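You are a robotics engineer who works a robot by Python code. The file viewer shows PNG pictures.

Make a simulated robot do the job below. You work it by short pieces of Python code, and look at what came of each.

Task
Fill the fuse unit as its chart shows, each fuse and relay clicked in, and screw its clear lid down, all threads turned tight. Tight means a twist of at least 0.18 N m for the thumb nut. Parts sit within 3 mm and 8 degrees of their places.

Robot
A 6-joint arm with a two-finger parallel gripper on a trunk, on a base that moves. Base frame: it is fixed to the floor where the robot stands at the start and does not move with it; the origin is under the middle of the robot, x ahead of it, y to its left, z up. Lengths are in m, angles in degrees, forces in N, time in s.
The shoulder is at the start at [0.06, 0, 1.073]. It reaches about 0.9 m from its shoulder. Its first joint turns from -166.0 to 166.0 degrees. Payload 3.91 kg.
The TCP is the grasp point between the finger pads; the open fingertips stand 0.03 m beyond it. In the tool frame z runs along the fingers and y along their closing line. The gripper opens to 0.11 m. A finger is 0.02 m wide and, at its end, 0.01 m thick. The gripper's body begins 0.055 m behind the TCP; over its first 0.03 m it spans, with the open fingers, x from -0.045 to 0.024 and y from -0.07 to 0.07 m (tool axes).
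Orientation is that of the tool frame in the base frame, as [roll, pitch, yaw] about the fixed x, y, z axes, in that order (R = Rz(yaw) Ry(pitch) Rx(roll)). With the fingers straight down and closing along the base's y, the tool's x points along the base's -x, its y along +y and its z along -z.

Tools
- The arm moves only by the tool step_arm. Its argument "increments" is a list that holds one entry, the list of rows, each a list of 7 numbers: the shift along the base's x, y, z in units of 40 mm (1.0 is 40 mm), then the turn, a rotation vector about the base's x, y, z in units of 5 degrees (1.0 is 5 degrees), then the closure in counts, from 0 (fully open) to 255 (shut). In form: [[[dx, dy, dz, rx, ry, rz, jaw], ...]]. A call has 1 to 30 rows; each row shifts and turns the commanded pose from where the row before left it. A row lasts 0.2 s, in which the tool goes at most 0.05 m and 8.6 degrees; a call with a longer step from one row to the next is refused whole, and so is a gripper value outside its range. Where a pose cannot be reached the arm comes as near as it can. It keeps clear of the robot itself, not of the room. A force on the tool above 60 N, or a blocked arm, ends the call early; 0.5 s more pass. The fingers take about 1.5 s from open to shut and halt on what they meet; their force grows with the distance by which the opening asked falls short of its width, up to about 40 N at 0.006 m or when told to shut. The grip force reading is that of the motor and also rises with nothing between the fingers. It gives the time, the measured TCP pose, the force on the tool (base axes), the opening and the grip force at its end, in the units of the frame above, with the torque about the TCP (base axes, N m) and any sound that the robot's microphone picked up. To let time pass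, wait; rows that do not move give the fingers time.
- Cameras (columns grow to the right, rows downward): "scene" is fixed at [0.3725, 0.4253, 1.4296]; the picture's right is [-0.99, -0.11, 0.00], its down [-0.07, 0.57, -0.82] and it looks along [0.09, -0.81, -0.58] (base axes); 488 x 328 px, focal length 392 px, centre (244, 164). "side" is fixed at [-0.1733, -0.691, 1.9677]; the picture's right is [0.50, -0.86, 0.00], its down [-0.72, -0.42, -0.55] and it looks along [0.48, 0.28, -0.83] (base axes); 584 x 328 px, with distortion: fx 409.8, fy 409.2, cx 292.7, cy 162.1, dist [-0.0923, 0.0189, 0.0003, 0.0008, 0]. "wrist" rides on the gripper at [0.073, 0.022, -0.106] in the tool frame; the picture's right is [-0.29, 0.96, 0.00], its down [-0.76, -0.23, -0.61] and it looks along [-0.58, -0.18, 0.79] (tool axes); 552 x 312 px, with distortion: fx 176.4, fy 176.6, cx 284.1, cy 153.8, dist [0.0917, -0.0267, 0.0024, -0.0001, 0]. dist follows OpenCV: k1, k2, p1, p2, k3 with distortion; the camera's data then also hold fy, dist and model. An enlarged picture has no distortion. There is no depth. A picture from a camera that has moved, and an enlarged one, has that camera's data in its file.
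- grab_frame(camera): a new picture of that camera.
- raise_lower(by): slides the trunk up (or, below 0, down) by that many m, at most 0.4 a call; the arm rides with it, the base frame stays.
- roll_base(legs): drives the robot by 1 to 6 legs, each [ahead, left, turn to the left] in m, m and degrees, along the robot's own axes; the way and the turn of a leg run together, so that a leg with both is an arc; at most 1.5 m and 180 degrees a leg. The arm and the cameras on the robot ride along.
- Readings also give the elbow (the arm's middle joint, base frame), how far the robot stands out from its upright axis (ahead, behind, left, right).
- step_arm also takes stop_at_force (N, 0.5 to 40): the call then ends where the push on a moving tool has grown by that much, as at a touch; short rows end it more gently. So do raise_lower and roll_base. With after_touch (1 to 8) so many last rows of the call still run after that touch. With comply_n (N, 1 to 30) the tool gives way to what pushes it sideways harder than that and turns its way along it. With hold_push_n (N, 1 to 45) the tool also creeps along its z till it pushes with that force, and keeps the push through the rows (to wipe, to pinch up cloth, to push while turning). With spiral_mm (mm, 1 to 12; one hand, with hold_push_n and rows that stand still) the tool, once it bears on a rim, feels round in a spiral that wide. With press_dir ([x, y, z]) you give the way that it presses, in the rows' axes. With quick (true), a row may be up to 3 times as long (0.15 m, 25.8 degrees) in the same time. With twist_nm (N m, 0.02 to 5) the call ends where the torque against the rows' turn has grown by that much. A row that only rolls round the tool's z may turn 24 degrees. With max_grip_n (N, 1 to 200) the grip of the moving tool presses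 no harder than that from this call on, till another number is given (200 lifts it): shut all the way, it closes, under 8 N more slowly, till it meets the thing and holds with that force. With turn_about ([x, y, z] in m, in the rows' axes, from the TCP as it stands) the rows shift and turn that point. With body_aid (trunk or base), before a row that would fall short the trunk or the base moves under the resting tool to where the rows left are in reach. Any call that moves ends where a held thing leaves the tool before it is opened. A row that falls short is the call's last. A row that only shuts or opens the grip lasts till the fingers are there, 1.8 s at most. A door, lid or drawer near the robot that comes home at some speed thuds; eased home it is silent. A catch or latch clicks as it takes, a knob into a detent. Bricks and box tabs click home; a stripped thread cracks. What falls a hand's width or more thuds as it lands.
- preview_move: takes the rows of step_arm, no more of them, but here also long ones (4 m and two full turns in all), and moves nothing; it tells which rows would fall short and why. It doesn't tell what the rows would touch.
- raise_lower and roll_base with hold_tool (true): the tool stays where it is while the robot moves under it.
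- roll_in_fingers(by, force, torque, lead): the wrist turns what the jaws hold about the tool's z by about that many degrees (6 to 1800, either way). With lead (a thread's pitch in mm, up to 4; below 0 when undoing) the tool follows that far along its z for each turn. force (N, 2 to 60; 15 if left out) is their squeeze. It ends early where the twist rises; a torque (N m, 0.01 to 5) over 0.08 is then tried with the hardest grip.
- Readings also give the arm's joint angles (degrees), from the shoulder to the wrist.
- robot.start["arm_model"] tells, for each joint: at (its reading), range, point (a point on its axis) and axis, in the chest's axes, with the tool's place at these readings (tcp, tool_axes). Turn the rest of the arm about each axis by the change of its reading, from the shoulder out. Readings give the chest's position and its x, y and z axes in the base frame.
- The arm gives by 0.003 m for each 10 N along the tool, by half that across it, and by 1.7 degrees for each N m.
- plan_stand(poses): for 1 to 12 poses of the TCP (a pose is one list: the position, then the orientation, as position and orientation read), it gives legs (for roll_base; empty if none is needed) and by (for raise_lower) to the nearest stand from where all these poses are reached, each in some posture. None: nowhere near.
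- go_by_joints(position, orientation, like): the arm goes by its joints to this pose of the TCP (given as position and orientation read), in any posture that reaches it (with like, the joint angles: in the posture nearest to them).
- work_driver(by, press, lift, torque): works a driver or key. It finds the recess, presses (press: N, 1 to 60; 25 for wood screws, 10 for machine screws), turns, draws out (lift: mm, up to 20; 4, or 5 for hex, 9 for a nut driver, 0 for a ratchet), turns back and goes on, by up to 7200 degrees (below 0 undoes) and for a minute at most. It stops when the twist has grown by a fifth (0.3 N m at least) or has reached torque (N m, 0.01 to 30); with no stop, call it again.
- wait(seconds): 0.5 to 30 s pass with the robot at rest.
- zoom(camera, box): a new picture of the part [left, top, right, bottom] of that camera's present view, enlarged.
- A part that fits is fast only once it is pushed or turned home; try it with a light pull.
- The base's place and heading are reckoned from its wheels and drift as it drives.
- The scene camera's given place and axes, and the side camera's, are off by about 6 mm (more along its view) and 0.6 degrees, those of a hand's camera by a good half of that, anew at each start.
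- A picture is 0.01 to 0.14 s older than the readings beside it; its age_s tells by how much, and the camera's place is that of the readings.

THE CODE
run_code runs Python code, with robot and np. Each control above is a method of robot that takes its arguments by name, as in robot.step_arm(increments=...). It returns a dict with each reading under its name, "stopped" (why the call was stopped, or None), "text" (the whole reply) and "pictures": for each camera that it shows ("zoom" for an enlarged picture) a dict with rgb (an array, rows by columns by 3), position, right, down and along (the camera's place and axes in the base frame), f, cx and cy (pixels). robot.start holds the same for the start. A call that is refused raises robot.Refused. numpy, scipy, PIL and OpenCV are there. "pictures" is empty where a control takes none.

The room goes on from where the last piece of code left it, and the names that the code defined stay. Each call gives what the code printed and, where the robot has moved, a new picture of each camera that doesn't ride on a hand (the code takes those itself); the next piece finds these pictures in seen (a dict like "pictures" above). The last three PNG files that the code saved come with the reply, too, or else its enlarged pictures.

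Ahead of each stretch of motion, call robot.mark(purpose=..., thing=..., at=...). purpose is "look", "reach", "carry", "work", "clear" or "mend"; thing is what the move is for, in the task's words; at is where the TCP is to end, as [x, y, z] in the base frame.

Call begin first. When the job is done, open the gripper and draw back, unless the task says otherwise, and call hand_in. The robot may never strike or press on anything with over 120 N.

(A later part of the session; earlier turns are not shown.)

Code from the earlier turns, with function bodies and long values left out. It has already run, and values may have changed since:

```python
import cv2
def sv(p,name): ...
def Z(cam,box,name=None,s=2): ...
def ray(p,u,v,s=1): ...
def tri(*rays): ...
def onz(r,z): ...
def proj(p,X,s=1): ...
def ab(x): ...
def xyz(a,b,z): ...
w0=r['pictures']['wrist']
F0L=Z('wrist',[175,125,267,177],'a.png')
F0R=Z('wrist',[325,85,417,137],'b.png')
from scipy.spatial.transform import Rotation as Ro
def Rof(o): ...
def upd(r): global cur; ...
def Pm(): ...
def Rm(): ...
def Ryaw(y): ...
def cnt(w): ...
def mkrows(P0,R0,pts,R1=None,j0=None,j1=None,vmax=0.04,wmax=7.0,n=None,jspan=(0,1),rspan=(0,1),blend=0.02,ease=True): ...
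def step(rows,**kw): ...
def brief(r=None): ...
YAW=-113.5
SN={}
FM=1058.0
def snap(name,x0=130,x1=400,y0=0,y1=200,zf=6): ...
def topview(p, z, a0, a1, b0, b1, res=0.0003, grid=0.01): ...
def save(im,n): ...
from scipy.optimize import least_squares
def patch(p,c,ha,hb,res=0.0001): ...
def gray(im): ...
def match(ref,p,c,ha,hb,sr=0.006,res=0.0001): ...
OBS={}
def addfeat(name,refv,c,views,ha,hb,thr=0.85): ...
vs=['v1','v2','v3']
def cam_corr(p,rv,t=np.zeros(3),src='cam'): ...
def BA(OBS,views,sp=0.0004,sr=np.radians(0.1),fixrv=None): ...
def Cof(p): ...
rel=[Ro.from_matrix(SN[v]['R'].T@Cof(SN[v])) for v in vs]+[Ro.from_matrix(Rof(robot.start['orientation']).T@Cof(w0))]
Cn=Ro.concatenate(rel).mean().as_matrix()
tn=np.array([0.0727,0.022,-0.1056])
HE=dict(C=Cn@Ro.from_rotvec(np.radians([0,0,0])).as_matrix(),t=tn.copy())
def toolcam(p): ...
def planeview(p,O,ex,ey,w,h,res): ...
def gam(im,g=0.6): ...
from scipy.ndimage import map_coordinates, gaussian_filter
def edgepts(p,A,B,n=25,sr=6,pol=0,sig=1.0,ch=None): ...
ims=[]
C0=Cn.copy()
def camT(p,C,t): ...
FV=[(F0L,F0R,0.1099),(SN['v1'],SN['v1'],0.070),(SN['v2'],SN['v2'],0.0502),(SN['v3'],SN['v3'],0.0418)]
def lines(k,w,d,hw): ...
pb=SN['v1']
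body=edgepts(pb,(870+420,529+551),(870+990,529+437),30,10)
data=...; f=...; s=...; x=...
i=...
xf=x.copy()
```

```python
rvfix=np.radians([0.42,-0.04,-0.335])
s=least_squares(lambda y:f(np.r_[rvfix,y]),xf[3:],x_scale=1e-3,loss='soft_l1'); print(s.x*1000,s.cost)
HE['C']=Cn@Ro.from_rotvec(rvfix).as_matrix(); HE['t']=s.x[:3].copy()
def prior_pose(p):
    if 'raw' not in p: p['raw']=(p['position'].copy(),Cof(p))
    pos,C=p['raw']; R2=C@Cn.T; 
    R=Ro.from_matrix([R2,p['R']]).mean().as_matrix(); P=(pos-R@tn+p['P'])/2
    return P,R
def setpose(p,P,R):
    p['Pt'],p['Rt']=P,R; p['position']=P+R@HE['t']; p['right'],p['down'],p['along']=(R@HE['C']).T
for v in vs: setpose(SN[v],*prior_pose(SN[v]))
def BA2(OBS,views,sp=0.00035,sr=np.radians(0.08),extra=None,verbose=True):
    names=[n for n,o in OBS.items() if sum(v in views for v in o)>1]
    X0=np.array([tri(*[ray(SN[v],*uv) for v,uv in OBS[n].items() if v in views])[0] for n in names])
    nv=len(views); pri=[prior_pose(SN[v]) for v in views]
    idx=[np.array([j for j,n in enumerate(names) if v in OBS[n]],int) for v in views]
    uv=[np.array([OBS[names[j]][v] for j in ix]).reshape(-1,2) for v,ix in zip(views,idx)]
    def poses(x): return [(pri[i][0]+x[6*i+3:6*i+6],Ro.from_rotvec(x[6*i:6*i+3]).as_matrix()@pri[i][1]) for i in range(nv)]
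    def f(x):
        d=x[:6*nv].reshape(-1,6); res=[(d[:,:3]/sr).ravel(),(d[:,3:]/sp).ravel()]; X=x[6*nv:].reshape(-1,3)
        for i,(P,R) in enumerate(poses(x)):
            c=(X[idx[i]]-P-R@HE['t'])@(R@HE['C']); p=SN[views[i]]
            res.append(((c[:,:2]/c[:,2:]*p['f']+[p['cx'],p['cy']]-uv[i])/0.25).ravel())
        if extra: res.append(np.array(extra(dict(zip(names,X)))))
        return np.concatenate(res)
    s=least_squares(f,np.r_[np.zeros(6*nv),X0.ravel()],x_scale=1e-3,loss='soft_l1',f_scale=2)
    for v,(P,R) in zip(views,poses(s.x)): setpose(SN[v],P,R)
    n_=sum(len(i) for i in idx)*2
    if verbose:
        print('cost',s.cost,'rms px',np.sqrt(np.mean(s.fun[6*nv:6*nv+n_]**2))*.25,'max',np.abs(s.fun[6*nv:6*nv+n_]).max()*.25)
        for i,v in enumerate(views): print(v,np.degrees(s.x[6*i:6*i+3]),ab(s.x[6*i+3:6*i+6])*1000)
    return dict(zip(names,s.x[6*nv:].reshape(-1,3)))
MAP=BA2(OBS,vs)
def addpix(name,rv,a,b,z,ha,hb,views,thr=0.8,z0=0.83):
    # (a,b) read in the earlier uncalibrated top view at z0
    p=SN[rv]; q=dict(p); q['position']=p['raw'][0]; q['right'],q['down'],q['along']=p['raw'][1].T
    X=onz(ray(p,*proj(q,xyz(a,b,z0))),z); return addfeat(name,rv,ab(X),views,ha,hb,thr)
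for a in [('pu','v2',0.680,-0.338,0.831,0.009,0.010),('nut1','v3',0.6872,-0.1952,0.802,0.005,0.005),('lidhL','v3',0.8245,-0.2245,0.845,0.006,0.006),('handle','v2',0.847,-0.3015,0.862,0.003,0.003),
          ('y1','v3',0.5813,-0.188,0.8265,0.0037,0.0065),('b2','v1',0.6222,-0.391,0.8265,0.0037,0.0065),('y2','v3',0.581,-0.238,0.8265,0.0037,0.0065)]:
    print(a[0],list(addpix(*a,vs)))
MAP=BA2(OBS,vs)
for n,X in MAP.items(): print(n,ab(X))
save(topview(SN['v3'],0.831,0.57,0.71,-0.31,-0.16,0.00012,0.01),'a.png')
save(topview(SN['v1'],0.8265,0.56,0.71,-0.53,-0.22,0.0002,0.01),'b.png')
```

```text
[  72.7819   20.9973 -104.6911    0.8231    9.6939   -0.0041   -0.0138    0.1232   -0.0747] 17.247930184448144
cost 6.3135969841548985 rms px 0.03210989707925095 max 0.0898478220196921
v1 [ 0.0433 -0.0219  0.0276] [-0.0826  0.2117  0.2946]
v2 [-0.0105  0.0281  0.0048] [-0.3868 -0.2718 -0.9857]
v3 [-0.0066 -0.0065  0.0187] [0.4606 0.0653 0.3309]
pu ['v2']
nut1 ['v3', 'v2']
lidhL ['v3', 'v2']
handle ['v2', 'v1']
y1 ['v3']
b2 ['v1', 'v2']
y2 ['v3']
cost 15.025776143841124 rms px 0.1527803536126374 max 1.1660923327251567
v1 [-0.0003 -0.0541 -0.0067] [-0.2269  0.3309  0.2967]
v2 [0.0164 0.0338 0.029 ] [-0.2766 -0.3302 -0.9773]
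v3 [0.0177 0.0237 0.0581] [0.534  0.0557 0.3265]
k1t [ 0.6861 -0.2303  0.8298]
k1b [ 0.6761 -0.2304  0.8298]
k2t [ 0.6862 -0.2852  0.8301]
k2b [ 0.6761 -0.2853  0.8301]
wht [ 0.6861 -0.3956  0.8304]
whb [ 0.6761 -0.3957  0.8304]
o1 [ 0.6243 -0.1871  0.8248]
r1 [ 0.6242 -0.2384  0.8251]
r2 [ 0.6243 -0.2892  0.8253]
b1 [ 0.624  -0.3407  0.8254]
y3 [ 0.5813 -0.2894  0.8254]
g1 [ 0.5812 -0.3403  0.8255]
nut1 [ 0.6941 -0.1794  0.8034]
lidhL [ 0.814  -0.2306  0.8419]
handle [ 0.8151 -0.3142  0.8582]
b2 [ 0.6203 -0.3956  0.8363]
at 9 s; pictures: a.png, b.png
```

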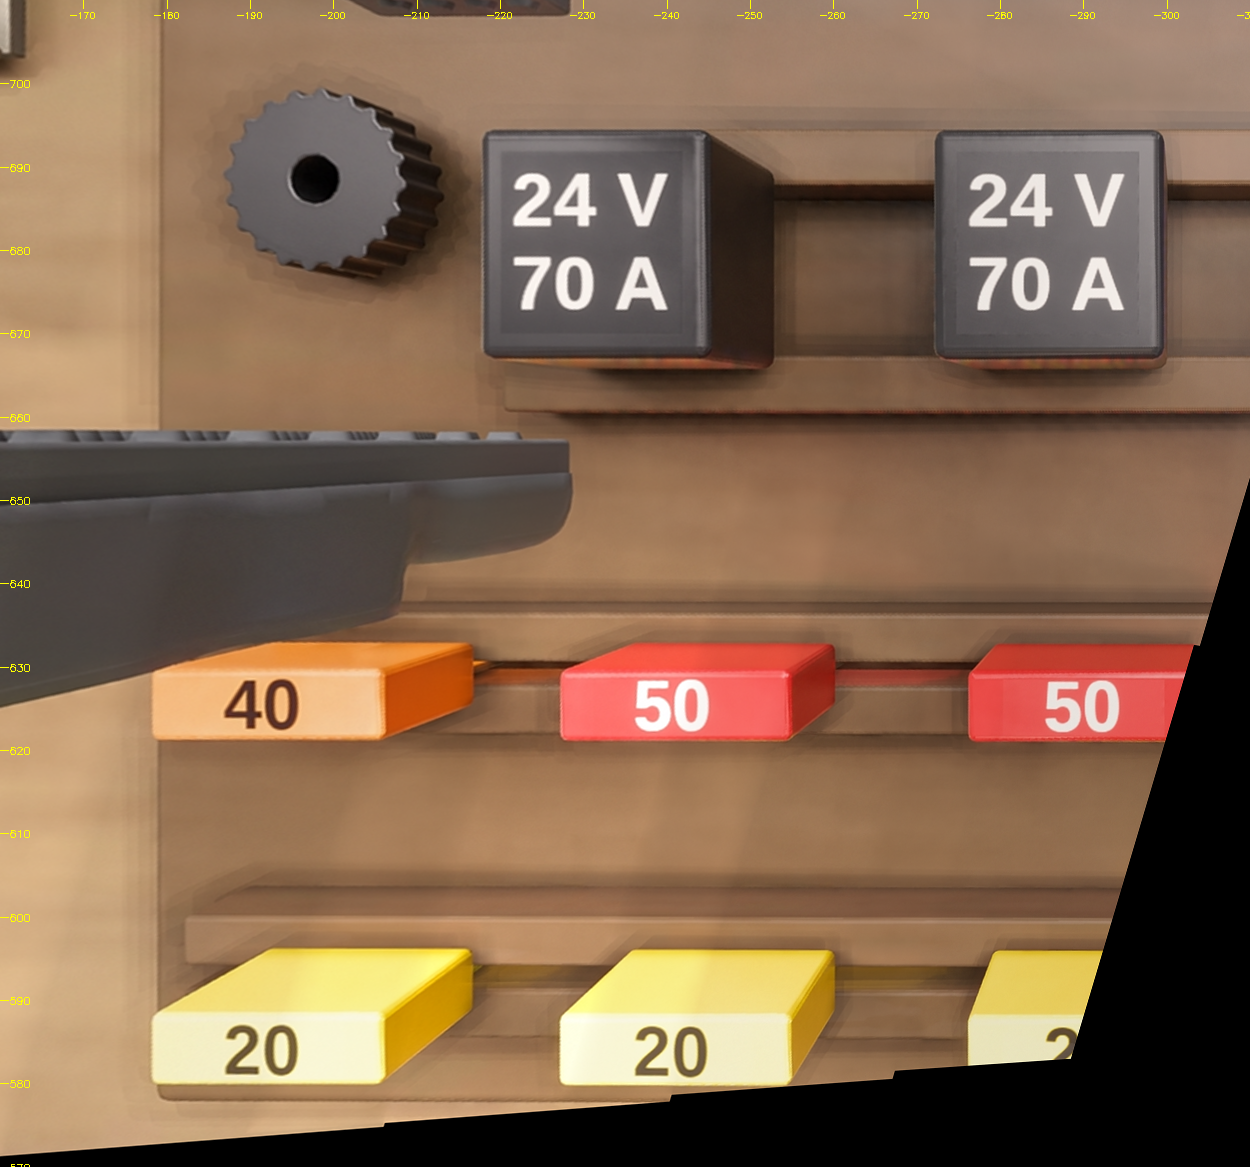

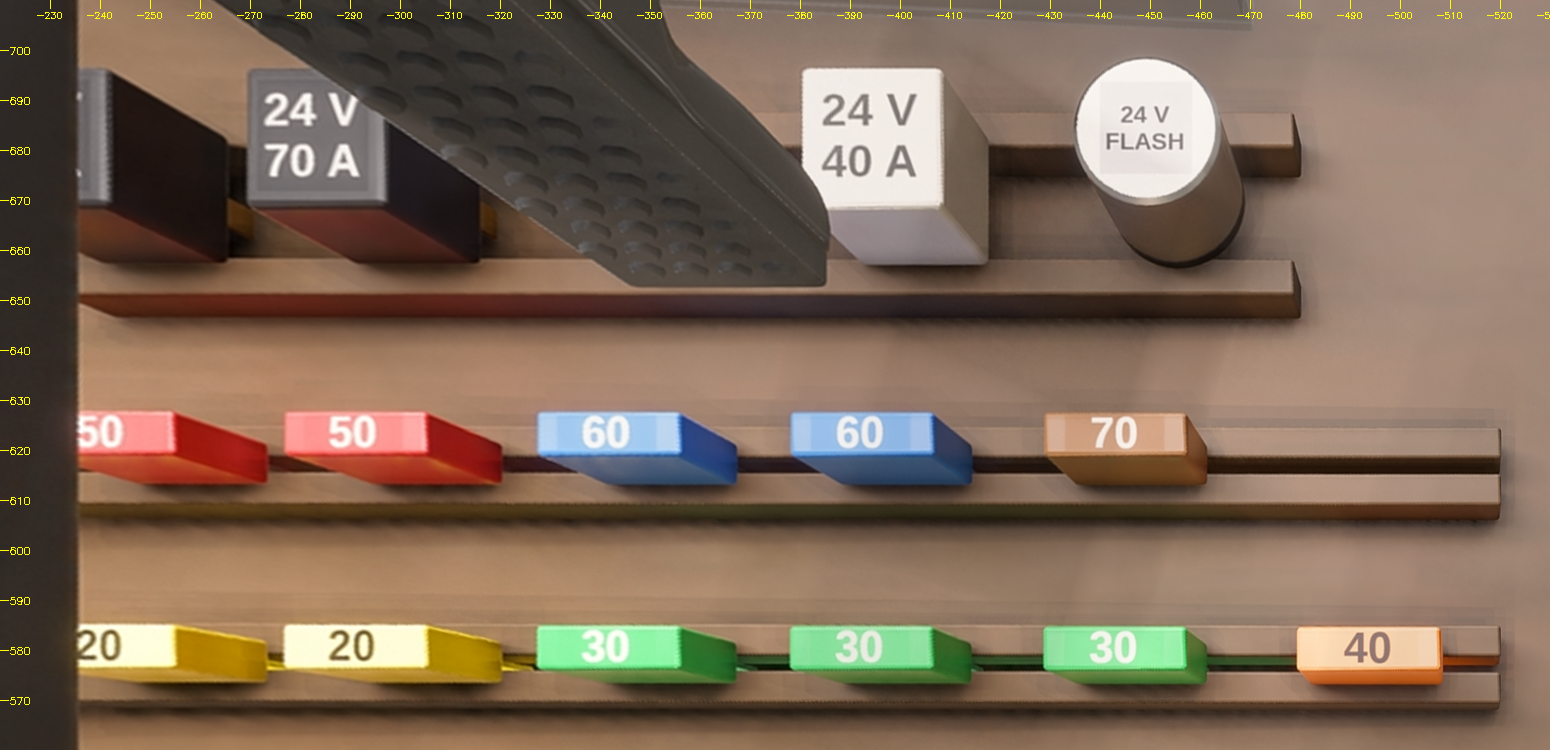

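```python
del OBS['b2']
MAP=BA2(OBS,vs)
def eul(R): 
    e=Ro.from_matrix(R@Ryaw(YAW).T).as_rotvec(degrees=True); return ab(e)
for v in vs: print(v,ab(SN[v]['Pt']),eul(SN[v]['Rt']),'read',ab(SN[v]['P']),eul(SN[v]['R']))
for n,X in MAP.items(): print(n,ab(X))
p=SN['v3']
k1=(MAP['k1t']+MAP['k1b'])/2
G=xyz(0.6809,-0.2305,k1[2]+0.012)
rows=mkrows(p['Pt'],p['Rt'],[G],Ryaw(YAW),j1=cnt(0.036),vmax=0.02)
r=step(rows); brief()
p=snap('g1',200,380,40,190)
setpose(p,*prior_pose(p)); print(ab(p['Pt']),eul(p['Rt']))
save(gam(p['rgb'],0.7),'a.png')
```

```text
cost 6.740601538827083 rms px 0.037560810748064985 max 0.09133428806205757
v1 [ 0.0389 -0.0504  0.0219] [-0.1271  0.2294  0.2937]
v2 [-0.0161  0.0341  0.005 ] [-0.3462 -0.2438 -0.9718]
v3 [0.0062 0.0163 0.0331] [0.4831 0.0312 0.3282]
v1 [ 0.5603 -0.4398  0.991 ] [0.3071 0.0762 0.1343] read [ 0.5601 -0.44    0.991 ] [0.2999 0.1003 0.1003]
v2 [ 0.6432 -0.3045  0.9288] [-0.1115 -0.072   0.0649] read [ 0.644  -0.3048  0.93  ] [-0.1    -0.1     0.0001]
v3 [ 0.679  -0.2297  0.8852] [-0.3039  0.1767 -0.0151] read [ 0.679  -0.2298  0.8855] [-0.3     0.1    -0.0003]
k1t [ 0.686  -0.2304  0.8299]
k1b [ 0.676  -0.2305  0.8299]
k2t [ 0.6861 -0.2853  0.8302]
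k2b [ 0.6761 -0.2853  0.8302]
wht [ 0.686  -0.3956  0.8305]
whb [ 0.676  -0.3957  0.8305]
o1 [ 0.6243 -0.1871  0.8248]
r1 [ 0.6242 -0.2384  0.8252]
r2 [ 0.6243 -0.2892  0.8254]
b1 [ 0.624  -0.3406  0.8254]
y3 [ 0.5812 -0.2894  0.8255]
g1 [ 0.5812 -0.3403  0.8255]
nut1 [ 0.694  -0.1794  0.8034]
lidhL [ 0.8138 -0.2308  0.842 ]
handle [ 0.8148 -0.3143  0.8584]
t 10.8 ab [ 0.6813 -0.2304  0.8422] ori [-180.0, 0.0, -113.4] F [0.4, 0.2, 0.1] M [-0.03, -0.01, 0.02] w 0.036 gf 0.0 stop None {}
[ 0.6811 -0.231   0.8428] [ 0.0114 -0.0158  0.0427]
at 11 s; pictures: scene, side, a.png
```

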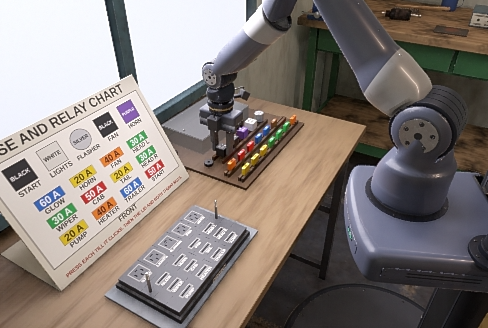

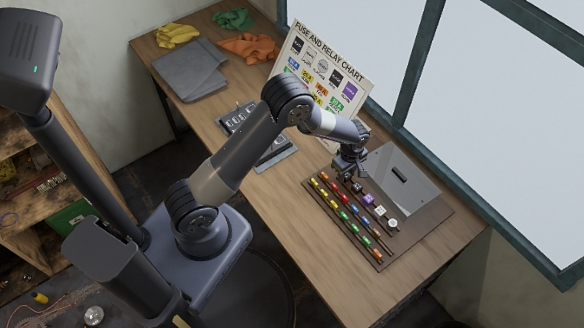

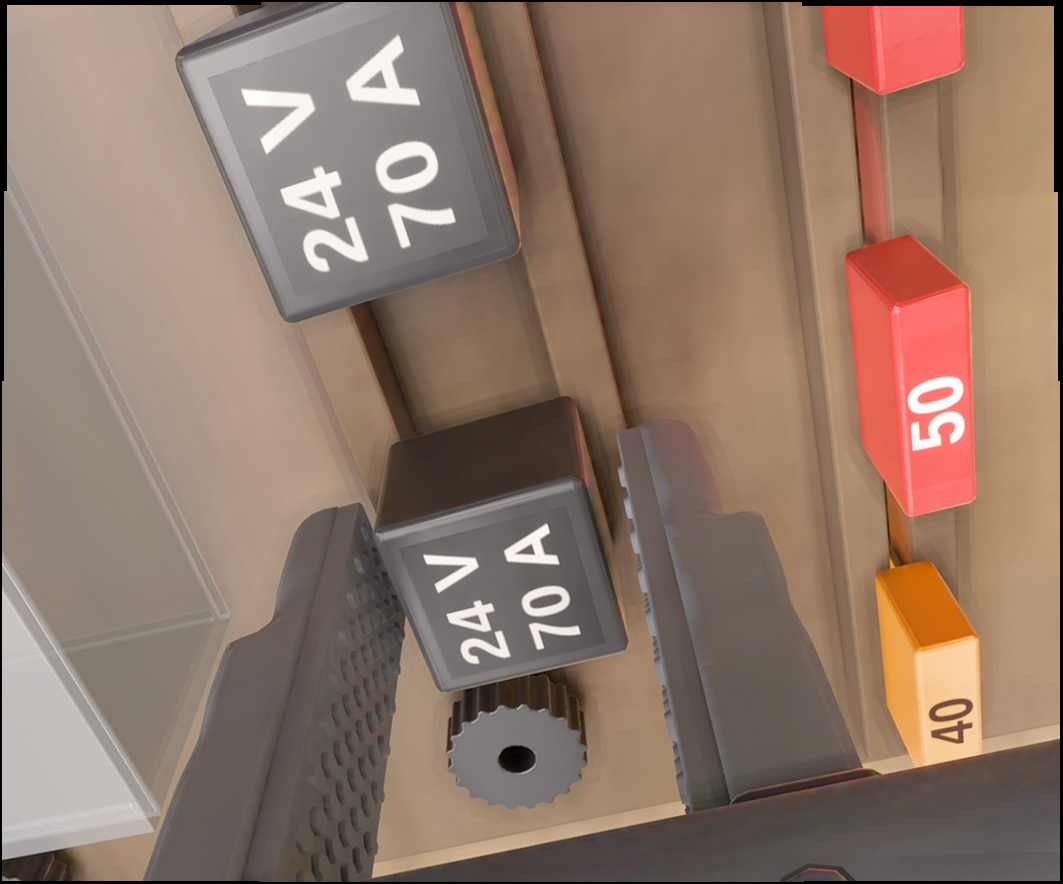

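```python
FE={'k1t':('v3',.0037,.0065),'k1b':('v3',.0037,.0065),'k2t':('v3',.0037,.0065),'k2b':('v3',.0037,.0065),'r1':('v3',.0037,.0065),'nut1':('v3',.005,.005)}
def observe(v,names,thr=0.8,sr=0.003):
    for n in names:
        rv,ha,hb=FE[n]; c=ab(onz(ray(SN[rv],*OBS[n][rv]),MAP[n][2])); ref=gray(patch(SN[rv],c,ha,hb))
        c2,q=match(ref,SN[v],c,ha,hb,sr)
        if q>thr: OBS[n][v]=proj(SN[v],xyz(*c2))
        else: print('miss',n,q)
observe('g1',FE); vs=['v1','v2','v3','g1']
MAP=BA2(OBS,vs); p=SN['g1']; print(ab(p['Pt']),eul(p['Rt']))
for n in FE: print(n,ab(MAP[n]))
print('relay in tool',p['Rt'].T@((MAP['k1t']+MAP['k1b'])/2-p['Pt']))
r=step([[0,0,0,0,0,0,255.]]); brief(); print(r['text'])
p=snap('g1c',200,380,40,190); setpose(p,*prior_pose(p))
def toolview(p,z,x0=-0.025,x1=0.025,y0=-0.025,y1=0.025,res=0.00008):
    # right = +x tool, down = +y tool  (same sense as the top views)
    im=planeview(toolcam(p),[x0,y0,z],[1,0,0],[0,1,0],x1-x0,y1-y0,res)
    return im
im=gam(toolview(p,0.0125))
for d in(-0.014,0,0.014):
    k=int(round((d+0.025)/0.00008)); cv2.line(im,(k,0),(k,624),(255,255,0),1); cv2.line(im,(0,k),(624,k),(255,255,0),1)
save(im,'a.png')
```

```text
cost 8.02821478418067 rms px 0.0383817781391805 max 0.10451298572866108
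v1 [ 0.0502 -0.0718  0.0215] [-0.0486  0.2768  0.4115]
v2 [0.0005 0.0153 0.0075] [-0.2563 -0.2065 -0.7694]
v3 [0.0069 0.0089 0.0414] [0.5728 0.0946 0.5742]
g1 [-0.0123  0.0051 -0.0233] [-0.1957 -0.1169 -0.3067]
[ 0.6809 -0.2311  0.8425] [-0.0019 -0.0161  0.0193]
k1t [ 0.6861 -0.2304  0.8302]
k1b [ 0.6761 -0.2304  0.8302]
k2t [ 0.6863 -0.2852  0.8305]
k2b [ 0.6761 -0.2853  0.8305]
r1 [ 0.6243 -0.2384  0.8255]
nut1 [ 0.6941 -0.1795  0.8039]
relay in tool [-0.0007 -0.0002  0.0123]
t 11.3 ab [ 0.681  -0.2309  0.8422] ori [-180.0, 0.0, -113.4] F [-0.1, -0.6, -0.8] M [0.0, 0.02, 0.05] w 0.0268 gf 40.2 stop None {'mean force': [-0.06, 0.24, -0.06]}
time_s: 11.3
position: [0.5325, -0.4833, 0.8422]
orientation: [-180.0, 0.0, -113.4]
wrist_force: [-0.1, -0.6, -0.8]
mean force: [-0.06, 0.24, -0.06]
moment: [0.0, 0.02, 0.05]
width: 0.0268
grasp_force: 40.2
joint angles: [30.0, 54.6, 0.0, 80.7, 0.0, 44.7, -97.1]
elbow: [0.3467, -0.3721, 1.3083]
joints allow a turn about the tool's z of: [270.0, -70.0]
trunk travel left (down, up): [-0.513, 0.077]
robot x, y, heading: [0.0481, -0.2312, -0.6]
stands out: [0.55, 0.296, 0.296, 0.33]
chest position: [0.0472, -0.232, 1.0729]
chest axes: [[0.9999, -0.0103, -0.0009], [0.0103, 0.9999, 0.0002], [0.0009, -0.0002, 1.0]]
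at 11 s; pictures: scene, side, a.png
```

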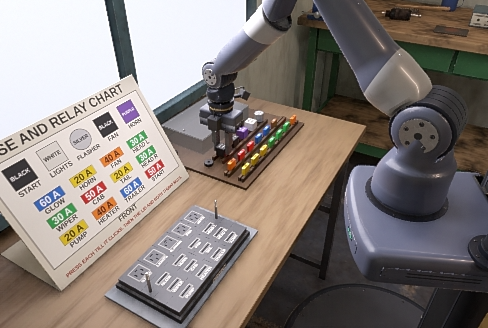

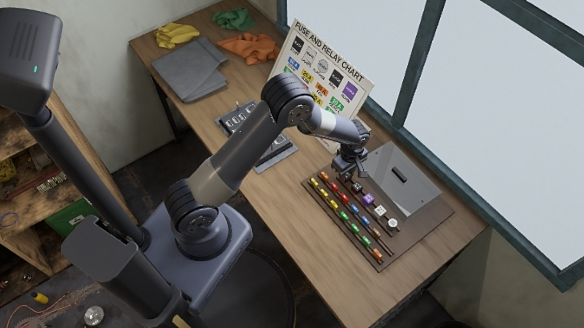

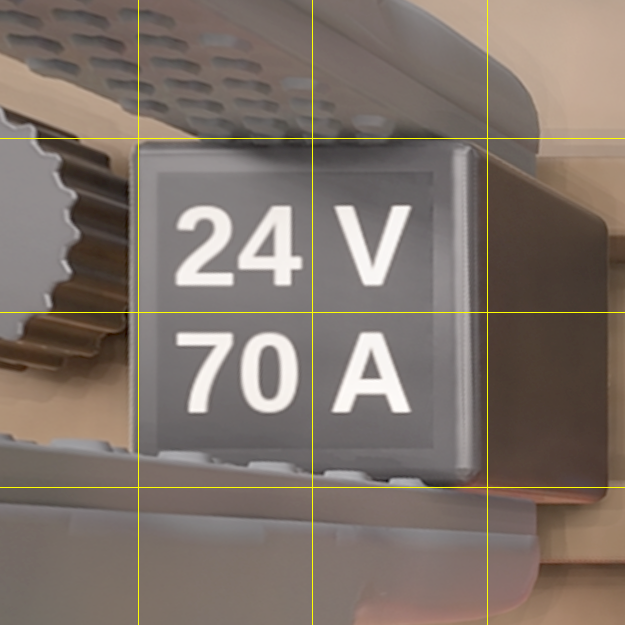

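```python
def gridim(im,ds,x0=-0.025,res=0.00008):
    im=im.copy()
    for d in ds:
        k=int(round((d-x0)/res)); cv2.line(im,(k,0),(k,im.shape[0]),(255,255,0),1); cv2.line(im,(0,k),(im.shape[1],k),(255,255,0),1)
    return im
a_=gridim(gam(toolview(SN['g1'],0.0123)),(-.014,0,.014)); b_=gridim(gam(toolview(SN['g1c'],0.0123)),(-.014,0,.014))
c_=gridim(gam(topview(SN['v3'],0.8302,0.6811-.025,0.6811+.025,-0.2309-.025,-0.2309+.025,0.00008,0)),(-.014,0,.014))
d_=gridim(gam(topview(SN['v3'],0.8305,0.6812-.025,0.6812+.025,-0.2859-.025,-0.2859+.025,0.00008,0)),(-.014,0,.014))
save(np.vstack([np.hstack([a_,b_]),np.hstack([c_,d_])]),'a.png')
```

```text
at 11 s; pictures: a.png
```

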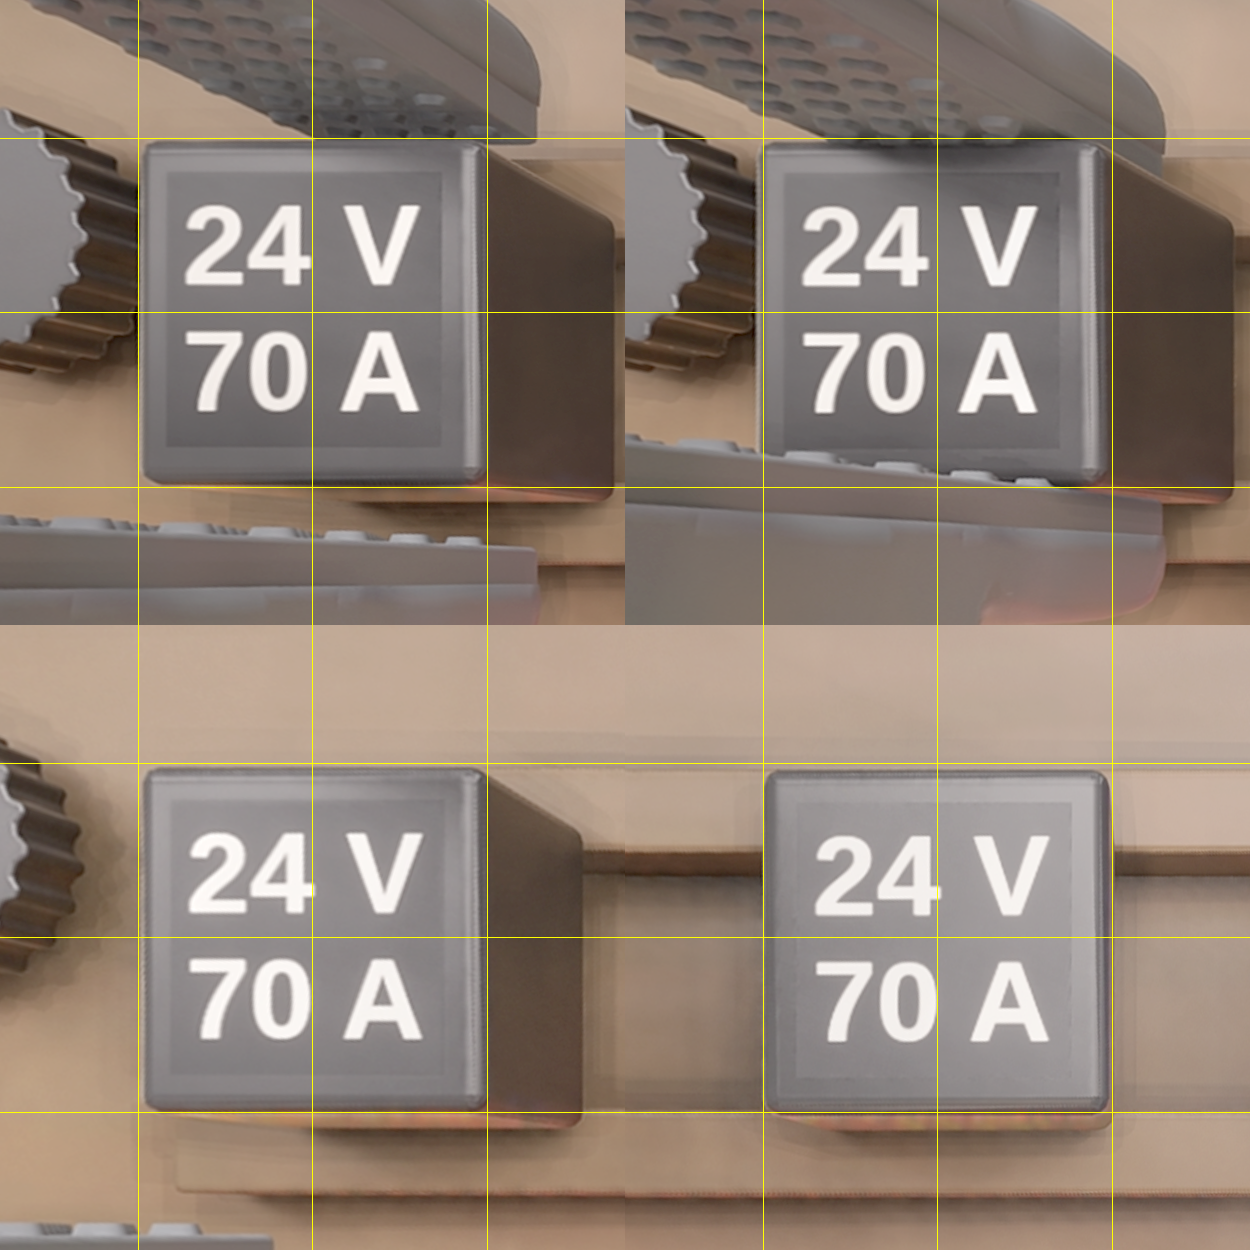

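```python
observe('g1c',['k2t','k2b','r1','nut1','k1t','k1b']); 
vs=['v1','v2','v3','g1','g1c']; MAP=BA2(OBS,vs); p=SN['g1c']; print(ab(p['Pt']),eul(p['Rt']))
print('relay in tool',p['Rt'].T@((MAP['k1t']+MAP['k1b'])/2-p['Pt']))
robot.mark(purpose='carry',thing='black relay to START',at=list(xyz(0.60,0.21,0.85)))
W=xyz(0.585,0.085,0.935)
rows=mkrows(p['Pt'],p['Rt'],[xyz(0.681,-0.231,0.905),xyz(0.62,-0.12,0.94),W],Ryaw(YAW),blend=0.04)
r=step(rows); brief(); print(r['joint angles'])
p=snap('u1',150,440,0,200); setpose(p,*prior_pose(p)); print(ab(p['Pt']),eul(p['Rt']))
save(topview(p,0.805,0.45,0.67,-0.04,0.26,0.0002,0.01),'a.png')
```

```text
cost 31.85937357990526 rms px 0.24065854301353404 max 1.5221015376274636
v1 [ 0.0525 -0.0854  0.0274] [-0.0091  0.2907  0.4785]
v2 [-0.0054  0.0014  0.0202] [-0.2346 -0.165  -0.6706]
v3 [ 0.006  -0.0103  0.0517] [0.5846 0.1291 0.6806]
g1 [-0.0241 -0.0161 -0.0117] [-0.1705 -0.0752 -0.1907]
g1c [ 0.0265  0.0489 -0.0459] [-0.0752 -0.1208 -0.2256]
[ 0.6808 -0.2316  0.8426] [0.0102 0.0662 0.0002]
relay in tool [-0.0013 -0.0003  0.0122]
t 14.9 ab [0.5848 0.0842 0.9336] ori [-179.6, 0.1, -113.4] F [0.6, 0.3, -1.0] M [-0.02, -0.01, 0.01] w 0.0268 gf 39.9 stop None {}
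[-10.0, 41.4, 0.0, 85.7, -0.2, 52.5, -57.0]
[0.585  0.0839 0.9342] [ 0.0679 -0.4067  0.0142]
at 15 s; pictures: scene, side, a.png
```

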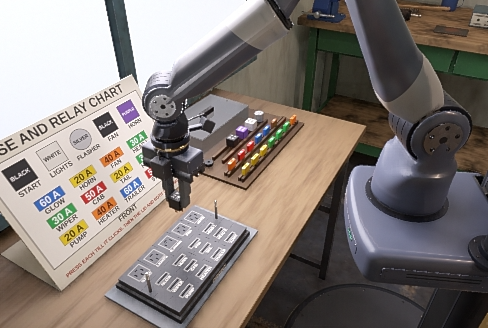

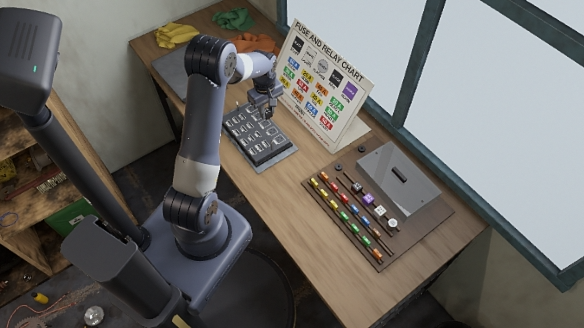

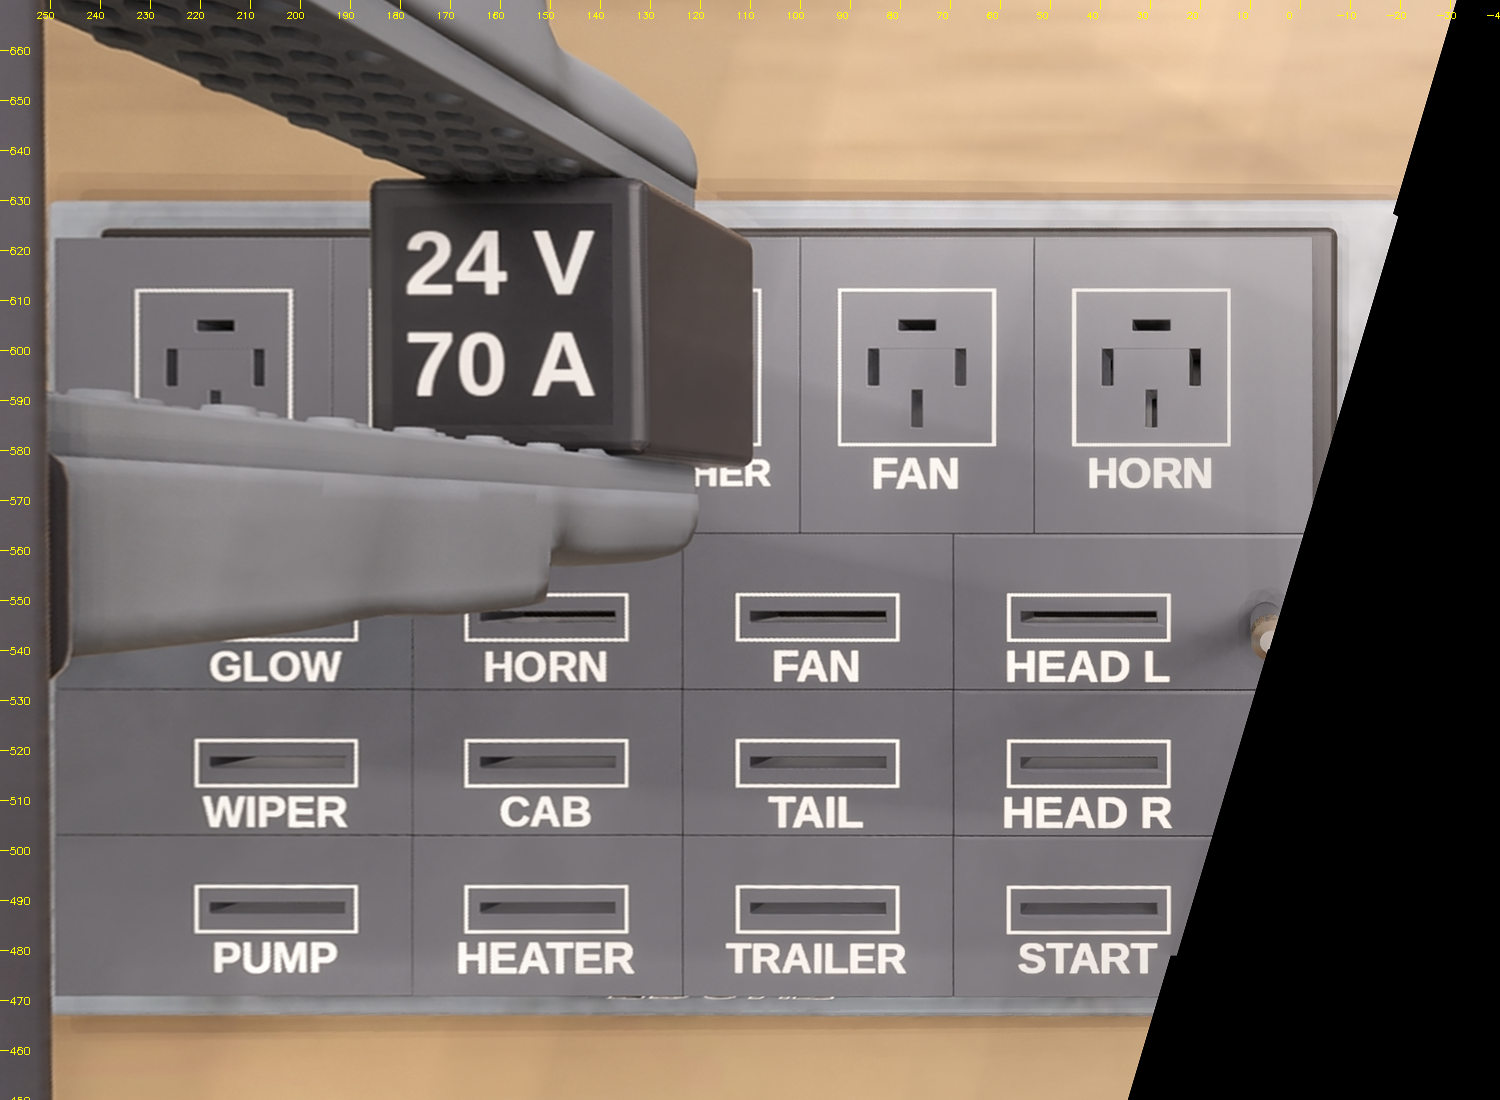

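```python
Q=Z('scene',[157,185,202,220],'a.png')
Q2=Z('side',[250,95,290,130],'b.png')
```

```text
at 15 s; pictures: a.png, b.png
```

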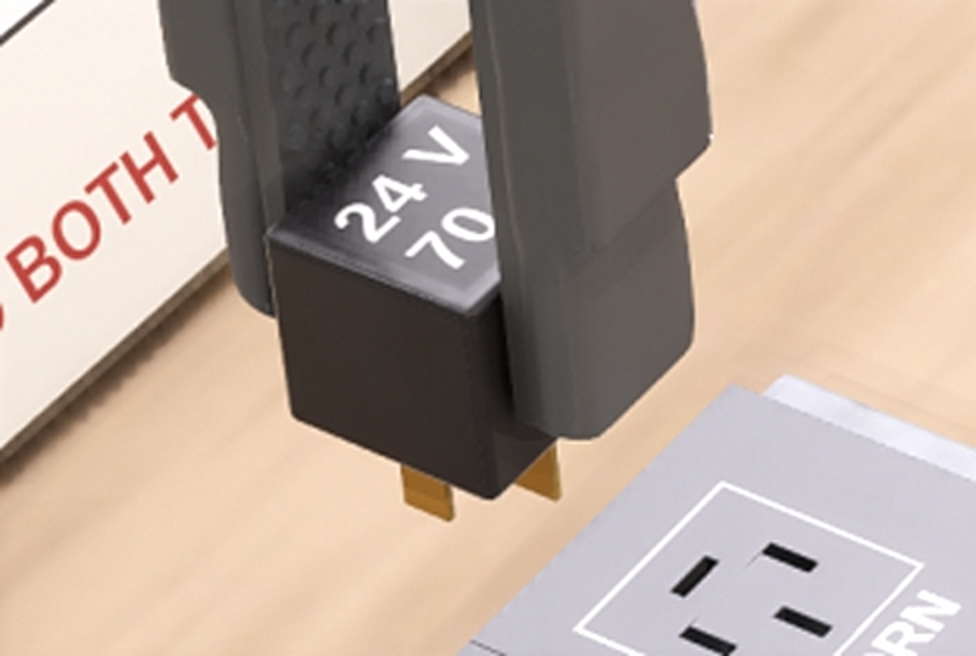

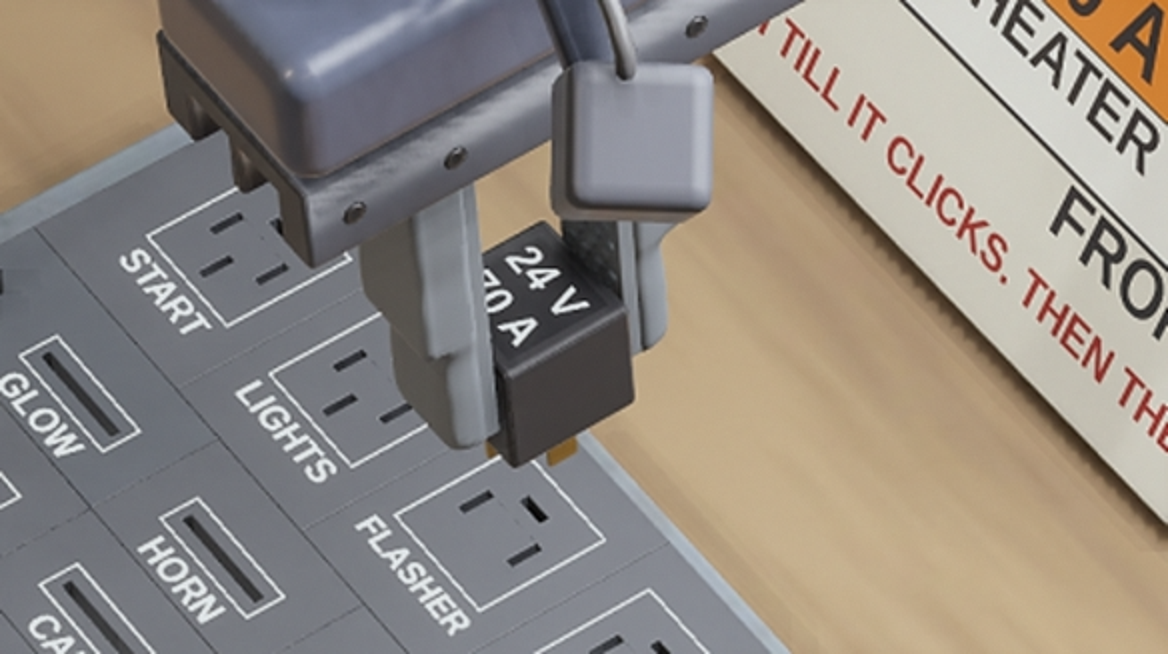

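```python
p=SN['u1']
H=xyz(0.5964,0.2162,0.864)
r=step(mkrows(p['Pt'],p['Rt'],[xyz(0.5964,0.2162,0.895),H],Ryaw(YAW),blend=0.03)); brief(); print(r['joint angles'])
p=snap('u2',150,440,0,200); setpose(p,*prior_pose(p)); print(ab(p['Pt']),eul(p['Rt']))
save(topview(p,0.805,0.47,0.65,0.10,0.30,0.00015,0.01),'a.png')
```

```text
t 16.7 ab [0.5968 0.2182 0.865 ] ori [179.9, -0.1, -113.7] F [0.7, 0.8, -0.1] M [0.0, 0.0, 0.0] w 0.0268 gf 40.1 stop None {}
[-20.8, 59.8, 0.0, 63.9, 0.0, 56.4, -46.2]
[0.5965 0.2182 0.8653] [-0.1093  0.116  -0.2059]
at 17 s; pictures: scene, side, a.png
```

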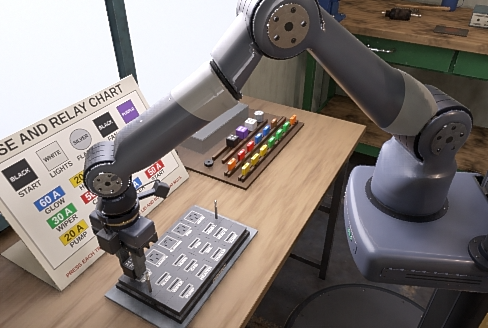

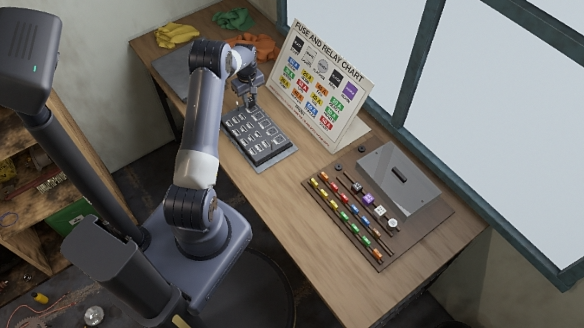

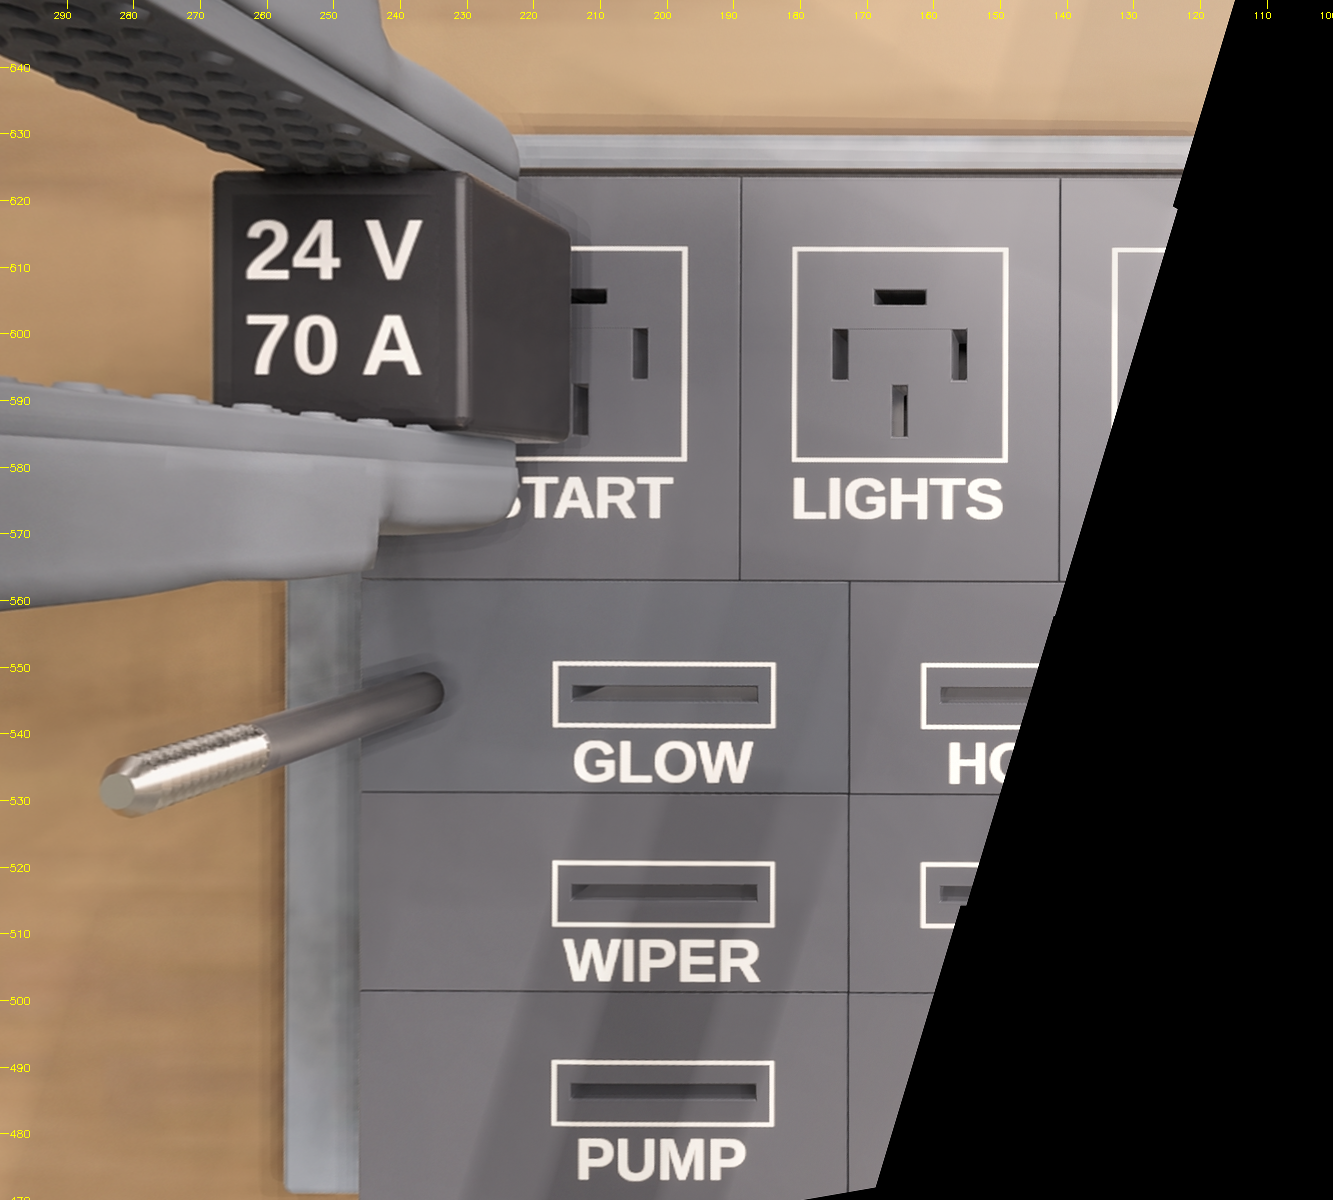

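```python
OBT=OBS; MAPT=MAP
OBS={}; FE={}
def addu(name,rv,a,b,ha,hb,views,z0=0.805,z=0.812):
    X=onz(ray(SN[rv],*proj(SN[rv],xyz(a,b,z0))),z); FE[name]=(rv,ha,hb); return addfeat(name,rv,ab(X),views,ha,hb,0.8)
uv_=['u1','u2']
for a in [('GLOW','u2',0.5357,0.2005,0.004,0.012),('WIPER','u2',0.506,0.2005,0.004,0.012),('PUMP','u2',0.4762,0.2005,0.004,0.012),('HO','u2',0.536,0.153,0.004,0.004),('W1','u2',0.5162,0.2155,0.006,0.004),('W2','u2',0.5162,0.185,0.006,0.004),('P1','u2',0.4862,0.2155,0.006,0.004),('P2','u2',0.4862,0.185,0.006,0.004),('C1','u2',0.5162,0.1615,0.006,0.0025),('St','u2',0.6125,0.1975,0.003,0.003)]:
    print(a[0],list(addu(*a,uv_)))
MAP=BA2(OBS,uv_)
for n,X in MAP.items(): print(n,ab(X))
```

```text
GLOW ['u2', 'u1']
WIPER ['u2', 'u1']
PUMP ['u2', 'u1']
HO ['u2', 'u1']
W1 ['u2', 'u1']
W2 ['u2', 'u1']
P1 ['u2', 'u1']
P2 ['u2', 'u1']
C1 ['u2', 'u1']
St ['u2', 'u1']
cost 2.375005458804692 rms px 0.03382142479612107 max 0.09507183802861618
u1 [ 0.0297 -0.0147 -0.078 ] [0.1539 0.1442 0.3314]
u2 [ 0.0076 -0.015   0.0569] [-0.1539 -0.1442 -0.3314]
GLOW [0.5382 0.1967 0.8155]
WIPER [0.5104 0.1967 0.8155]
PUMP [0.4826 0.1967 0.8155]
HO [0.5385 0.1523 0.8155]
W1 [0.5199 0.2107 0.8154]
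W2 [0.52   0.1822 0.8155]
P1 [0.4919 0.2107 0.8155]
P2 [0.492  0.1822 0.8155]
C1 [0.52   0.1602 0.8155]
St [0.6099 0.194  0.8156]
at 17 s; pictures: none, as the robot has not moved
```

```python
ZU=0.8155
def rectfit(p,z,ac,bc,ha,hb,res=0.00005,m=0.0018,sides='TBLR',frac=0.6):
    im=topview(p,z,ac-ha-m,ac+ha+m,bc-hb-m,bc+hb+m,res,0).astype(np.float32).min(2)
    H,W=im.shape; k=int(m/res); out={}
    def cen(pr):
        pr=pr-np.percentile(pr,30); pk=pr.max()
        if pk<40: return np.nan
        w=np.clip(pr-0.4*pk,0,None); return ((np.arange(len(pr))+0.5)*w).sum()/w.sum()
    xs=slice(int(W/2-frac*hb/res),int(W/2+frac*hb/res)); ys=slice(int(H/2-frac*ha/res),int(H/2+frac*ha/res))
    k2=int(k*1.7)
    T=ac+ha+m-cen(im[:k2,xs].mean(1))*res; B=ac-ha-m+cen(im[::-1][:k2,xs].mean(1))*res
    L=bc+hb+m-cen(im[ys,:k2].mean(0))*res; R=bc-hb-m+cen(im[ys,::-1][:,:k2].mean(0))*res
    return np.array([T,B,L,R])
save(topview(SN['u1'],ZU,0.46,0.64,-0.01,0.25,0.0002,0.01),'a.png')
save(topview(SN['u2'],ZU,0.46,0.64,0.11,0.28,0.00015,0.01),'b.png')
Q=Z('scene',[120,255,165,290],'c.png')
```

```text
at 17 s; pictures: a.png, b.png, c.png
```

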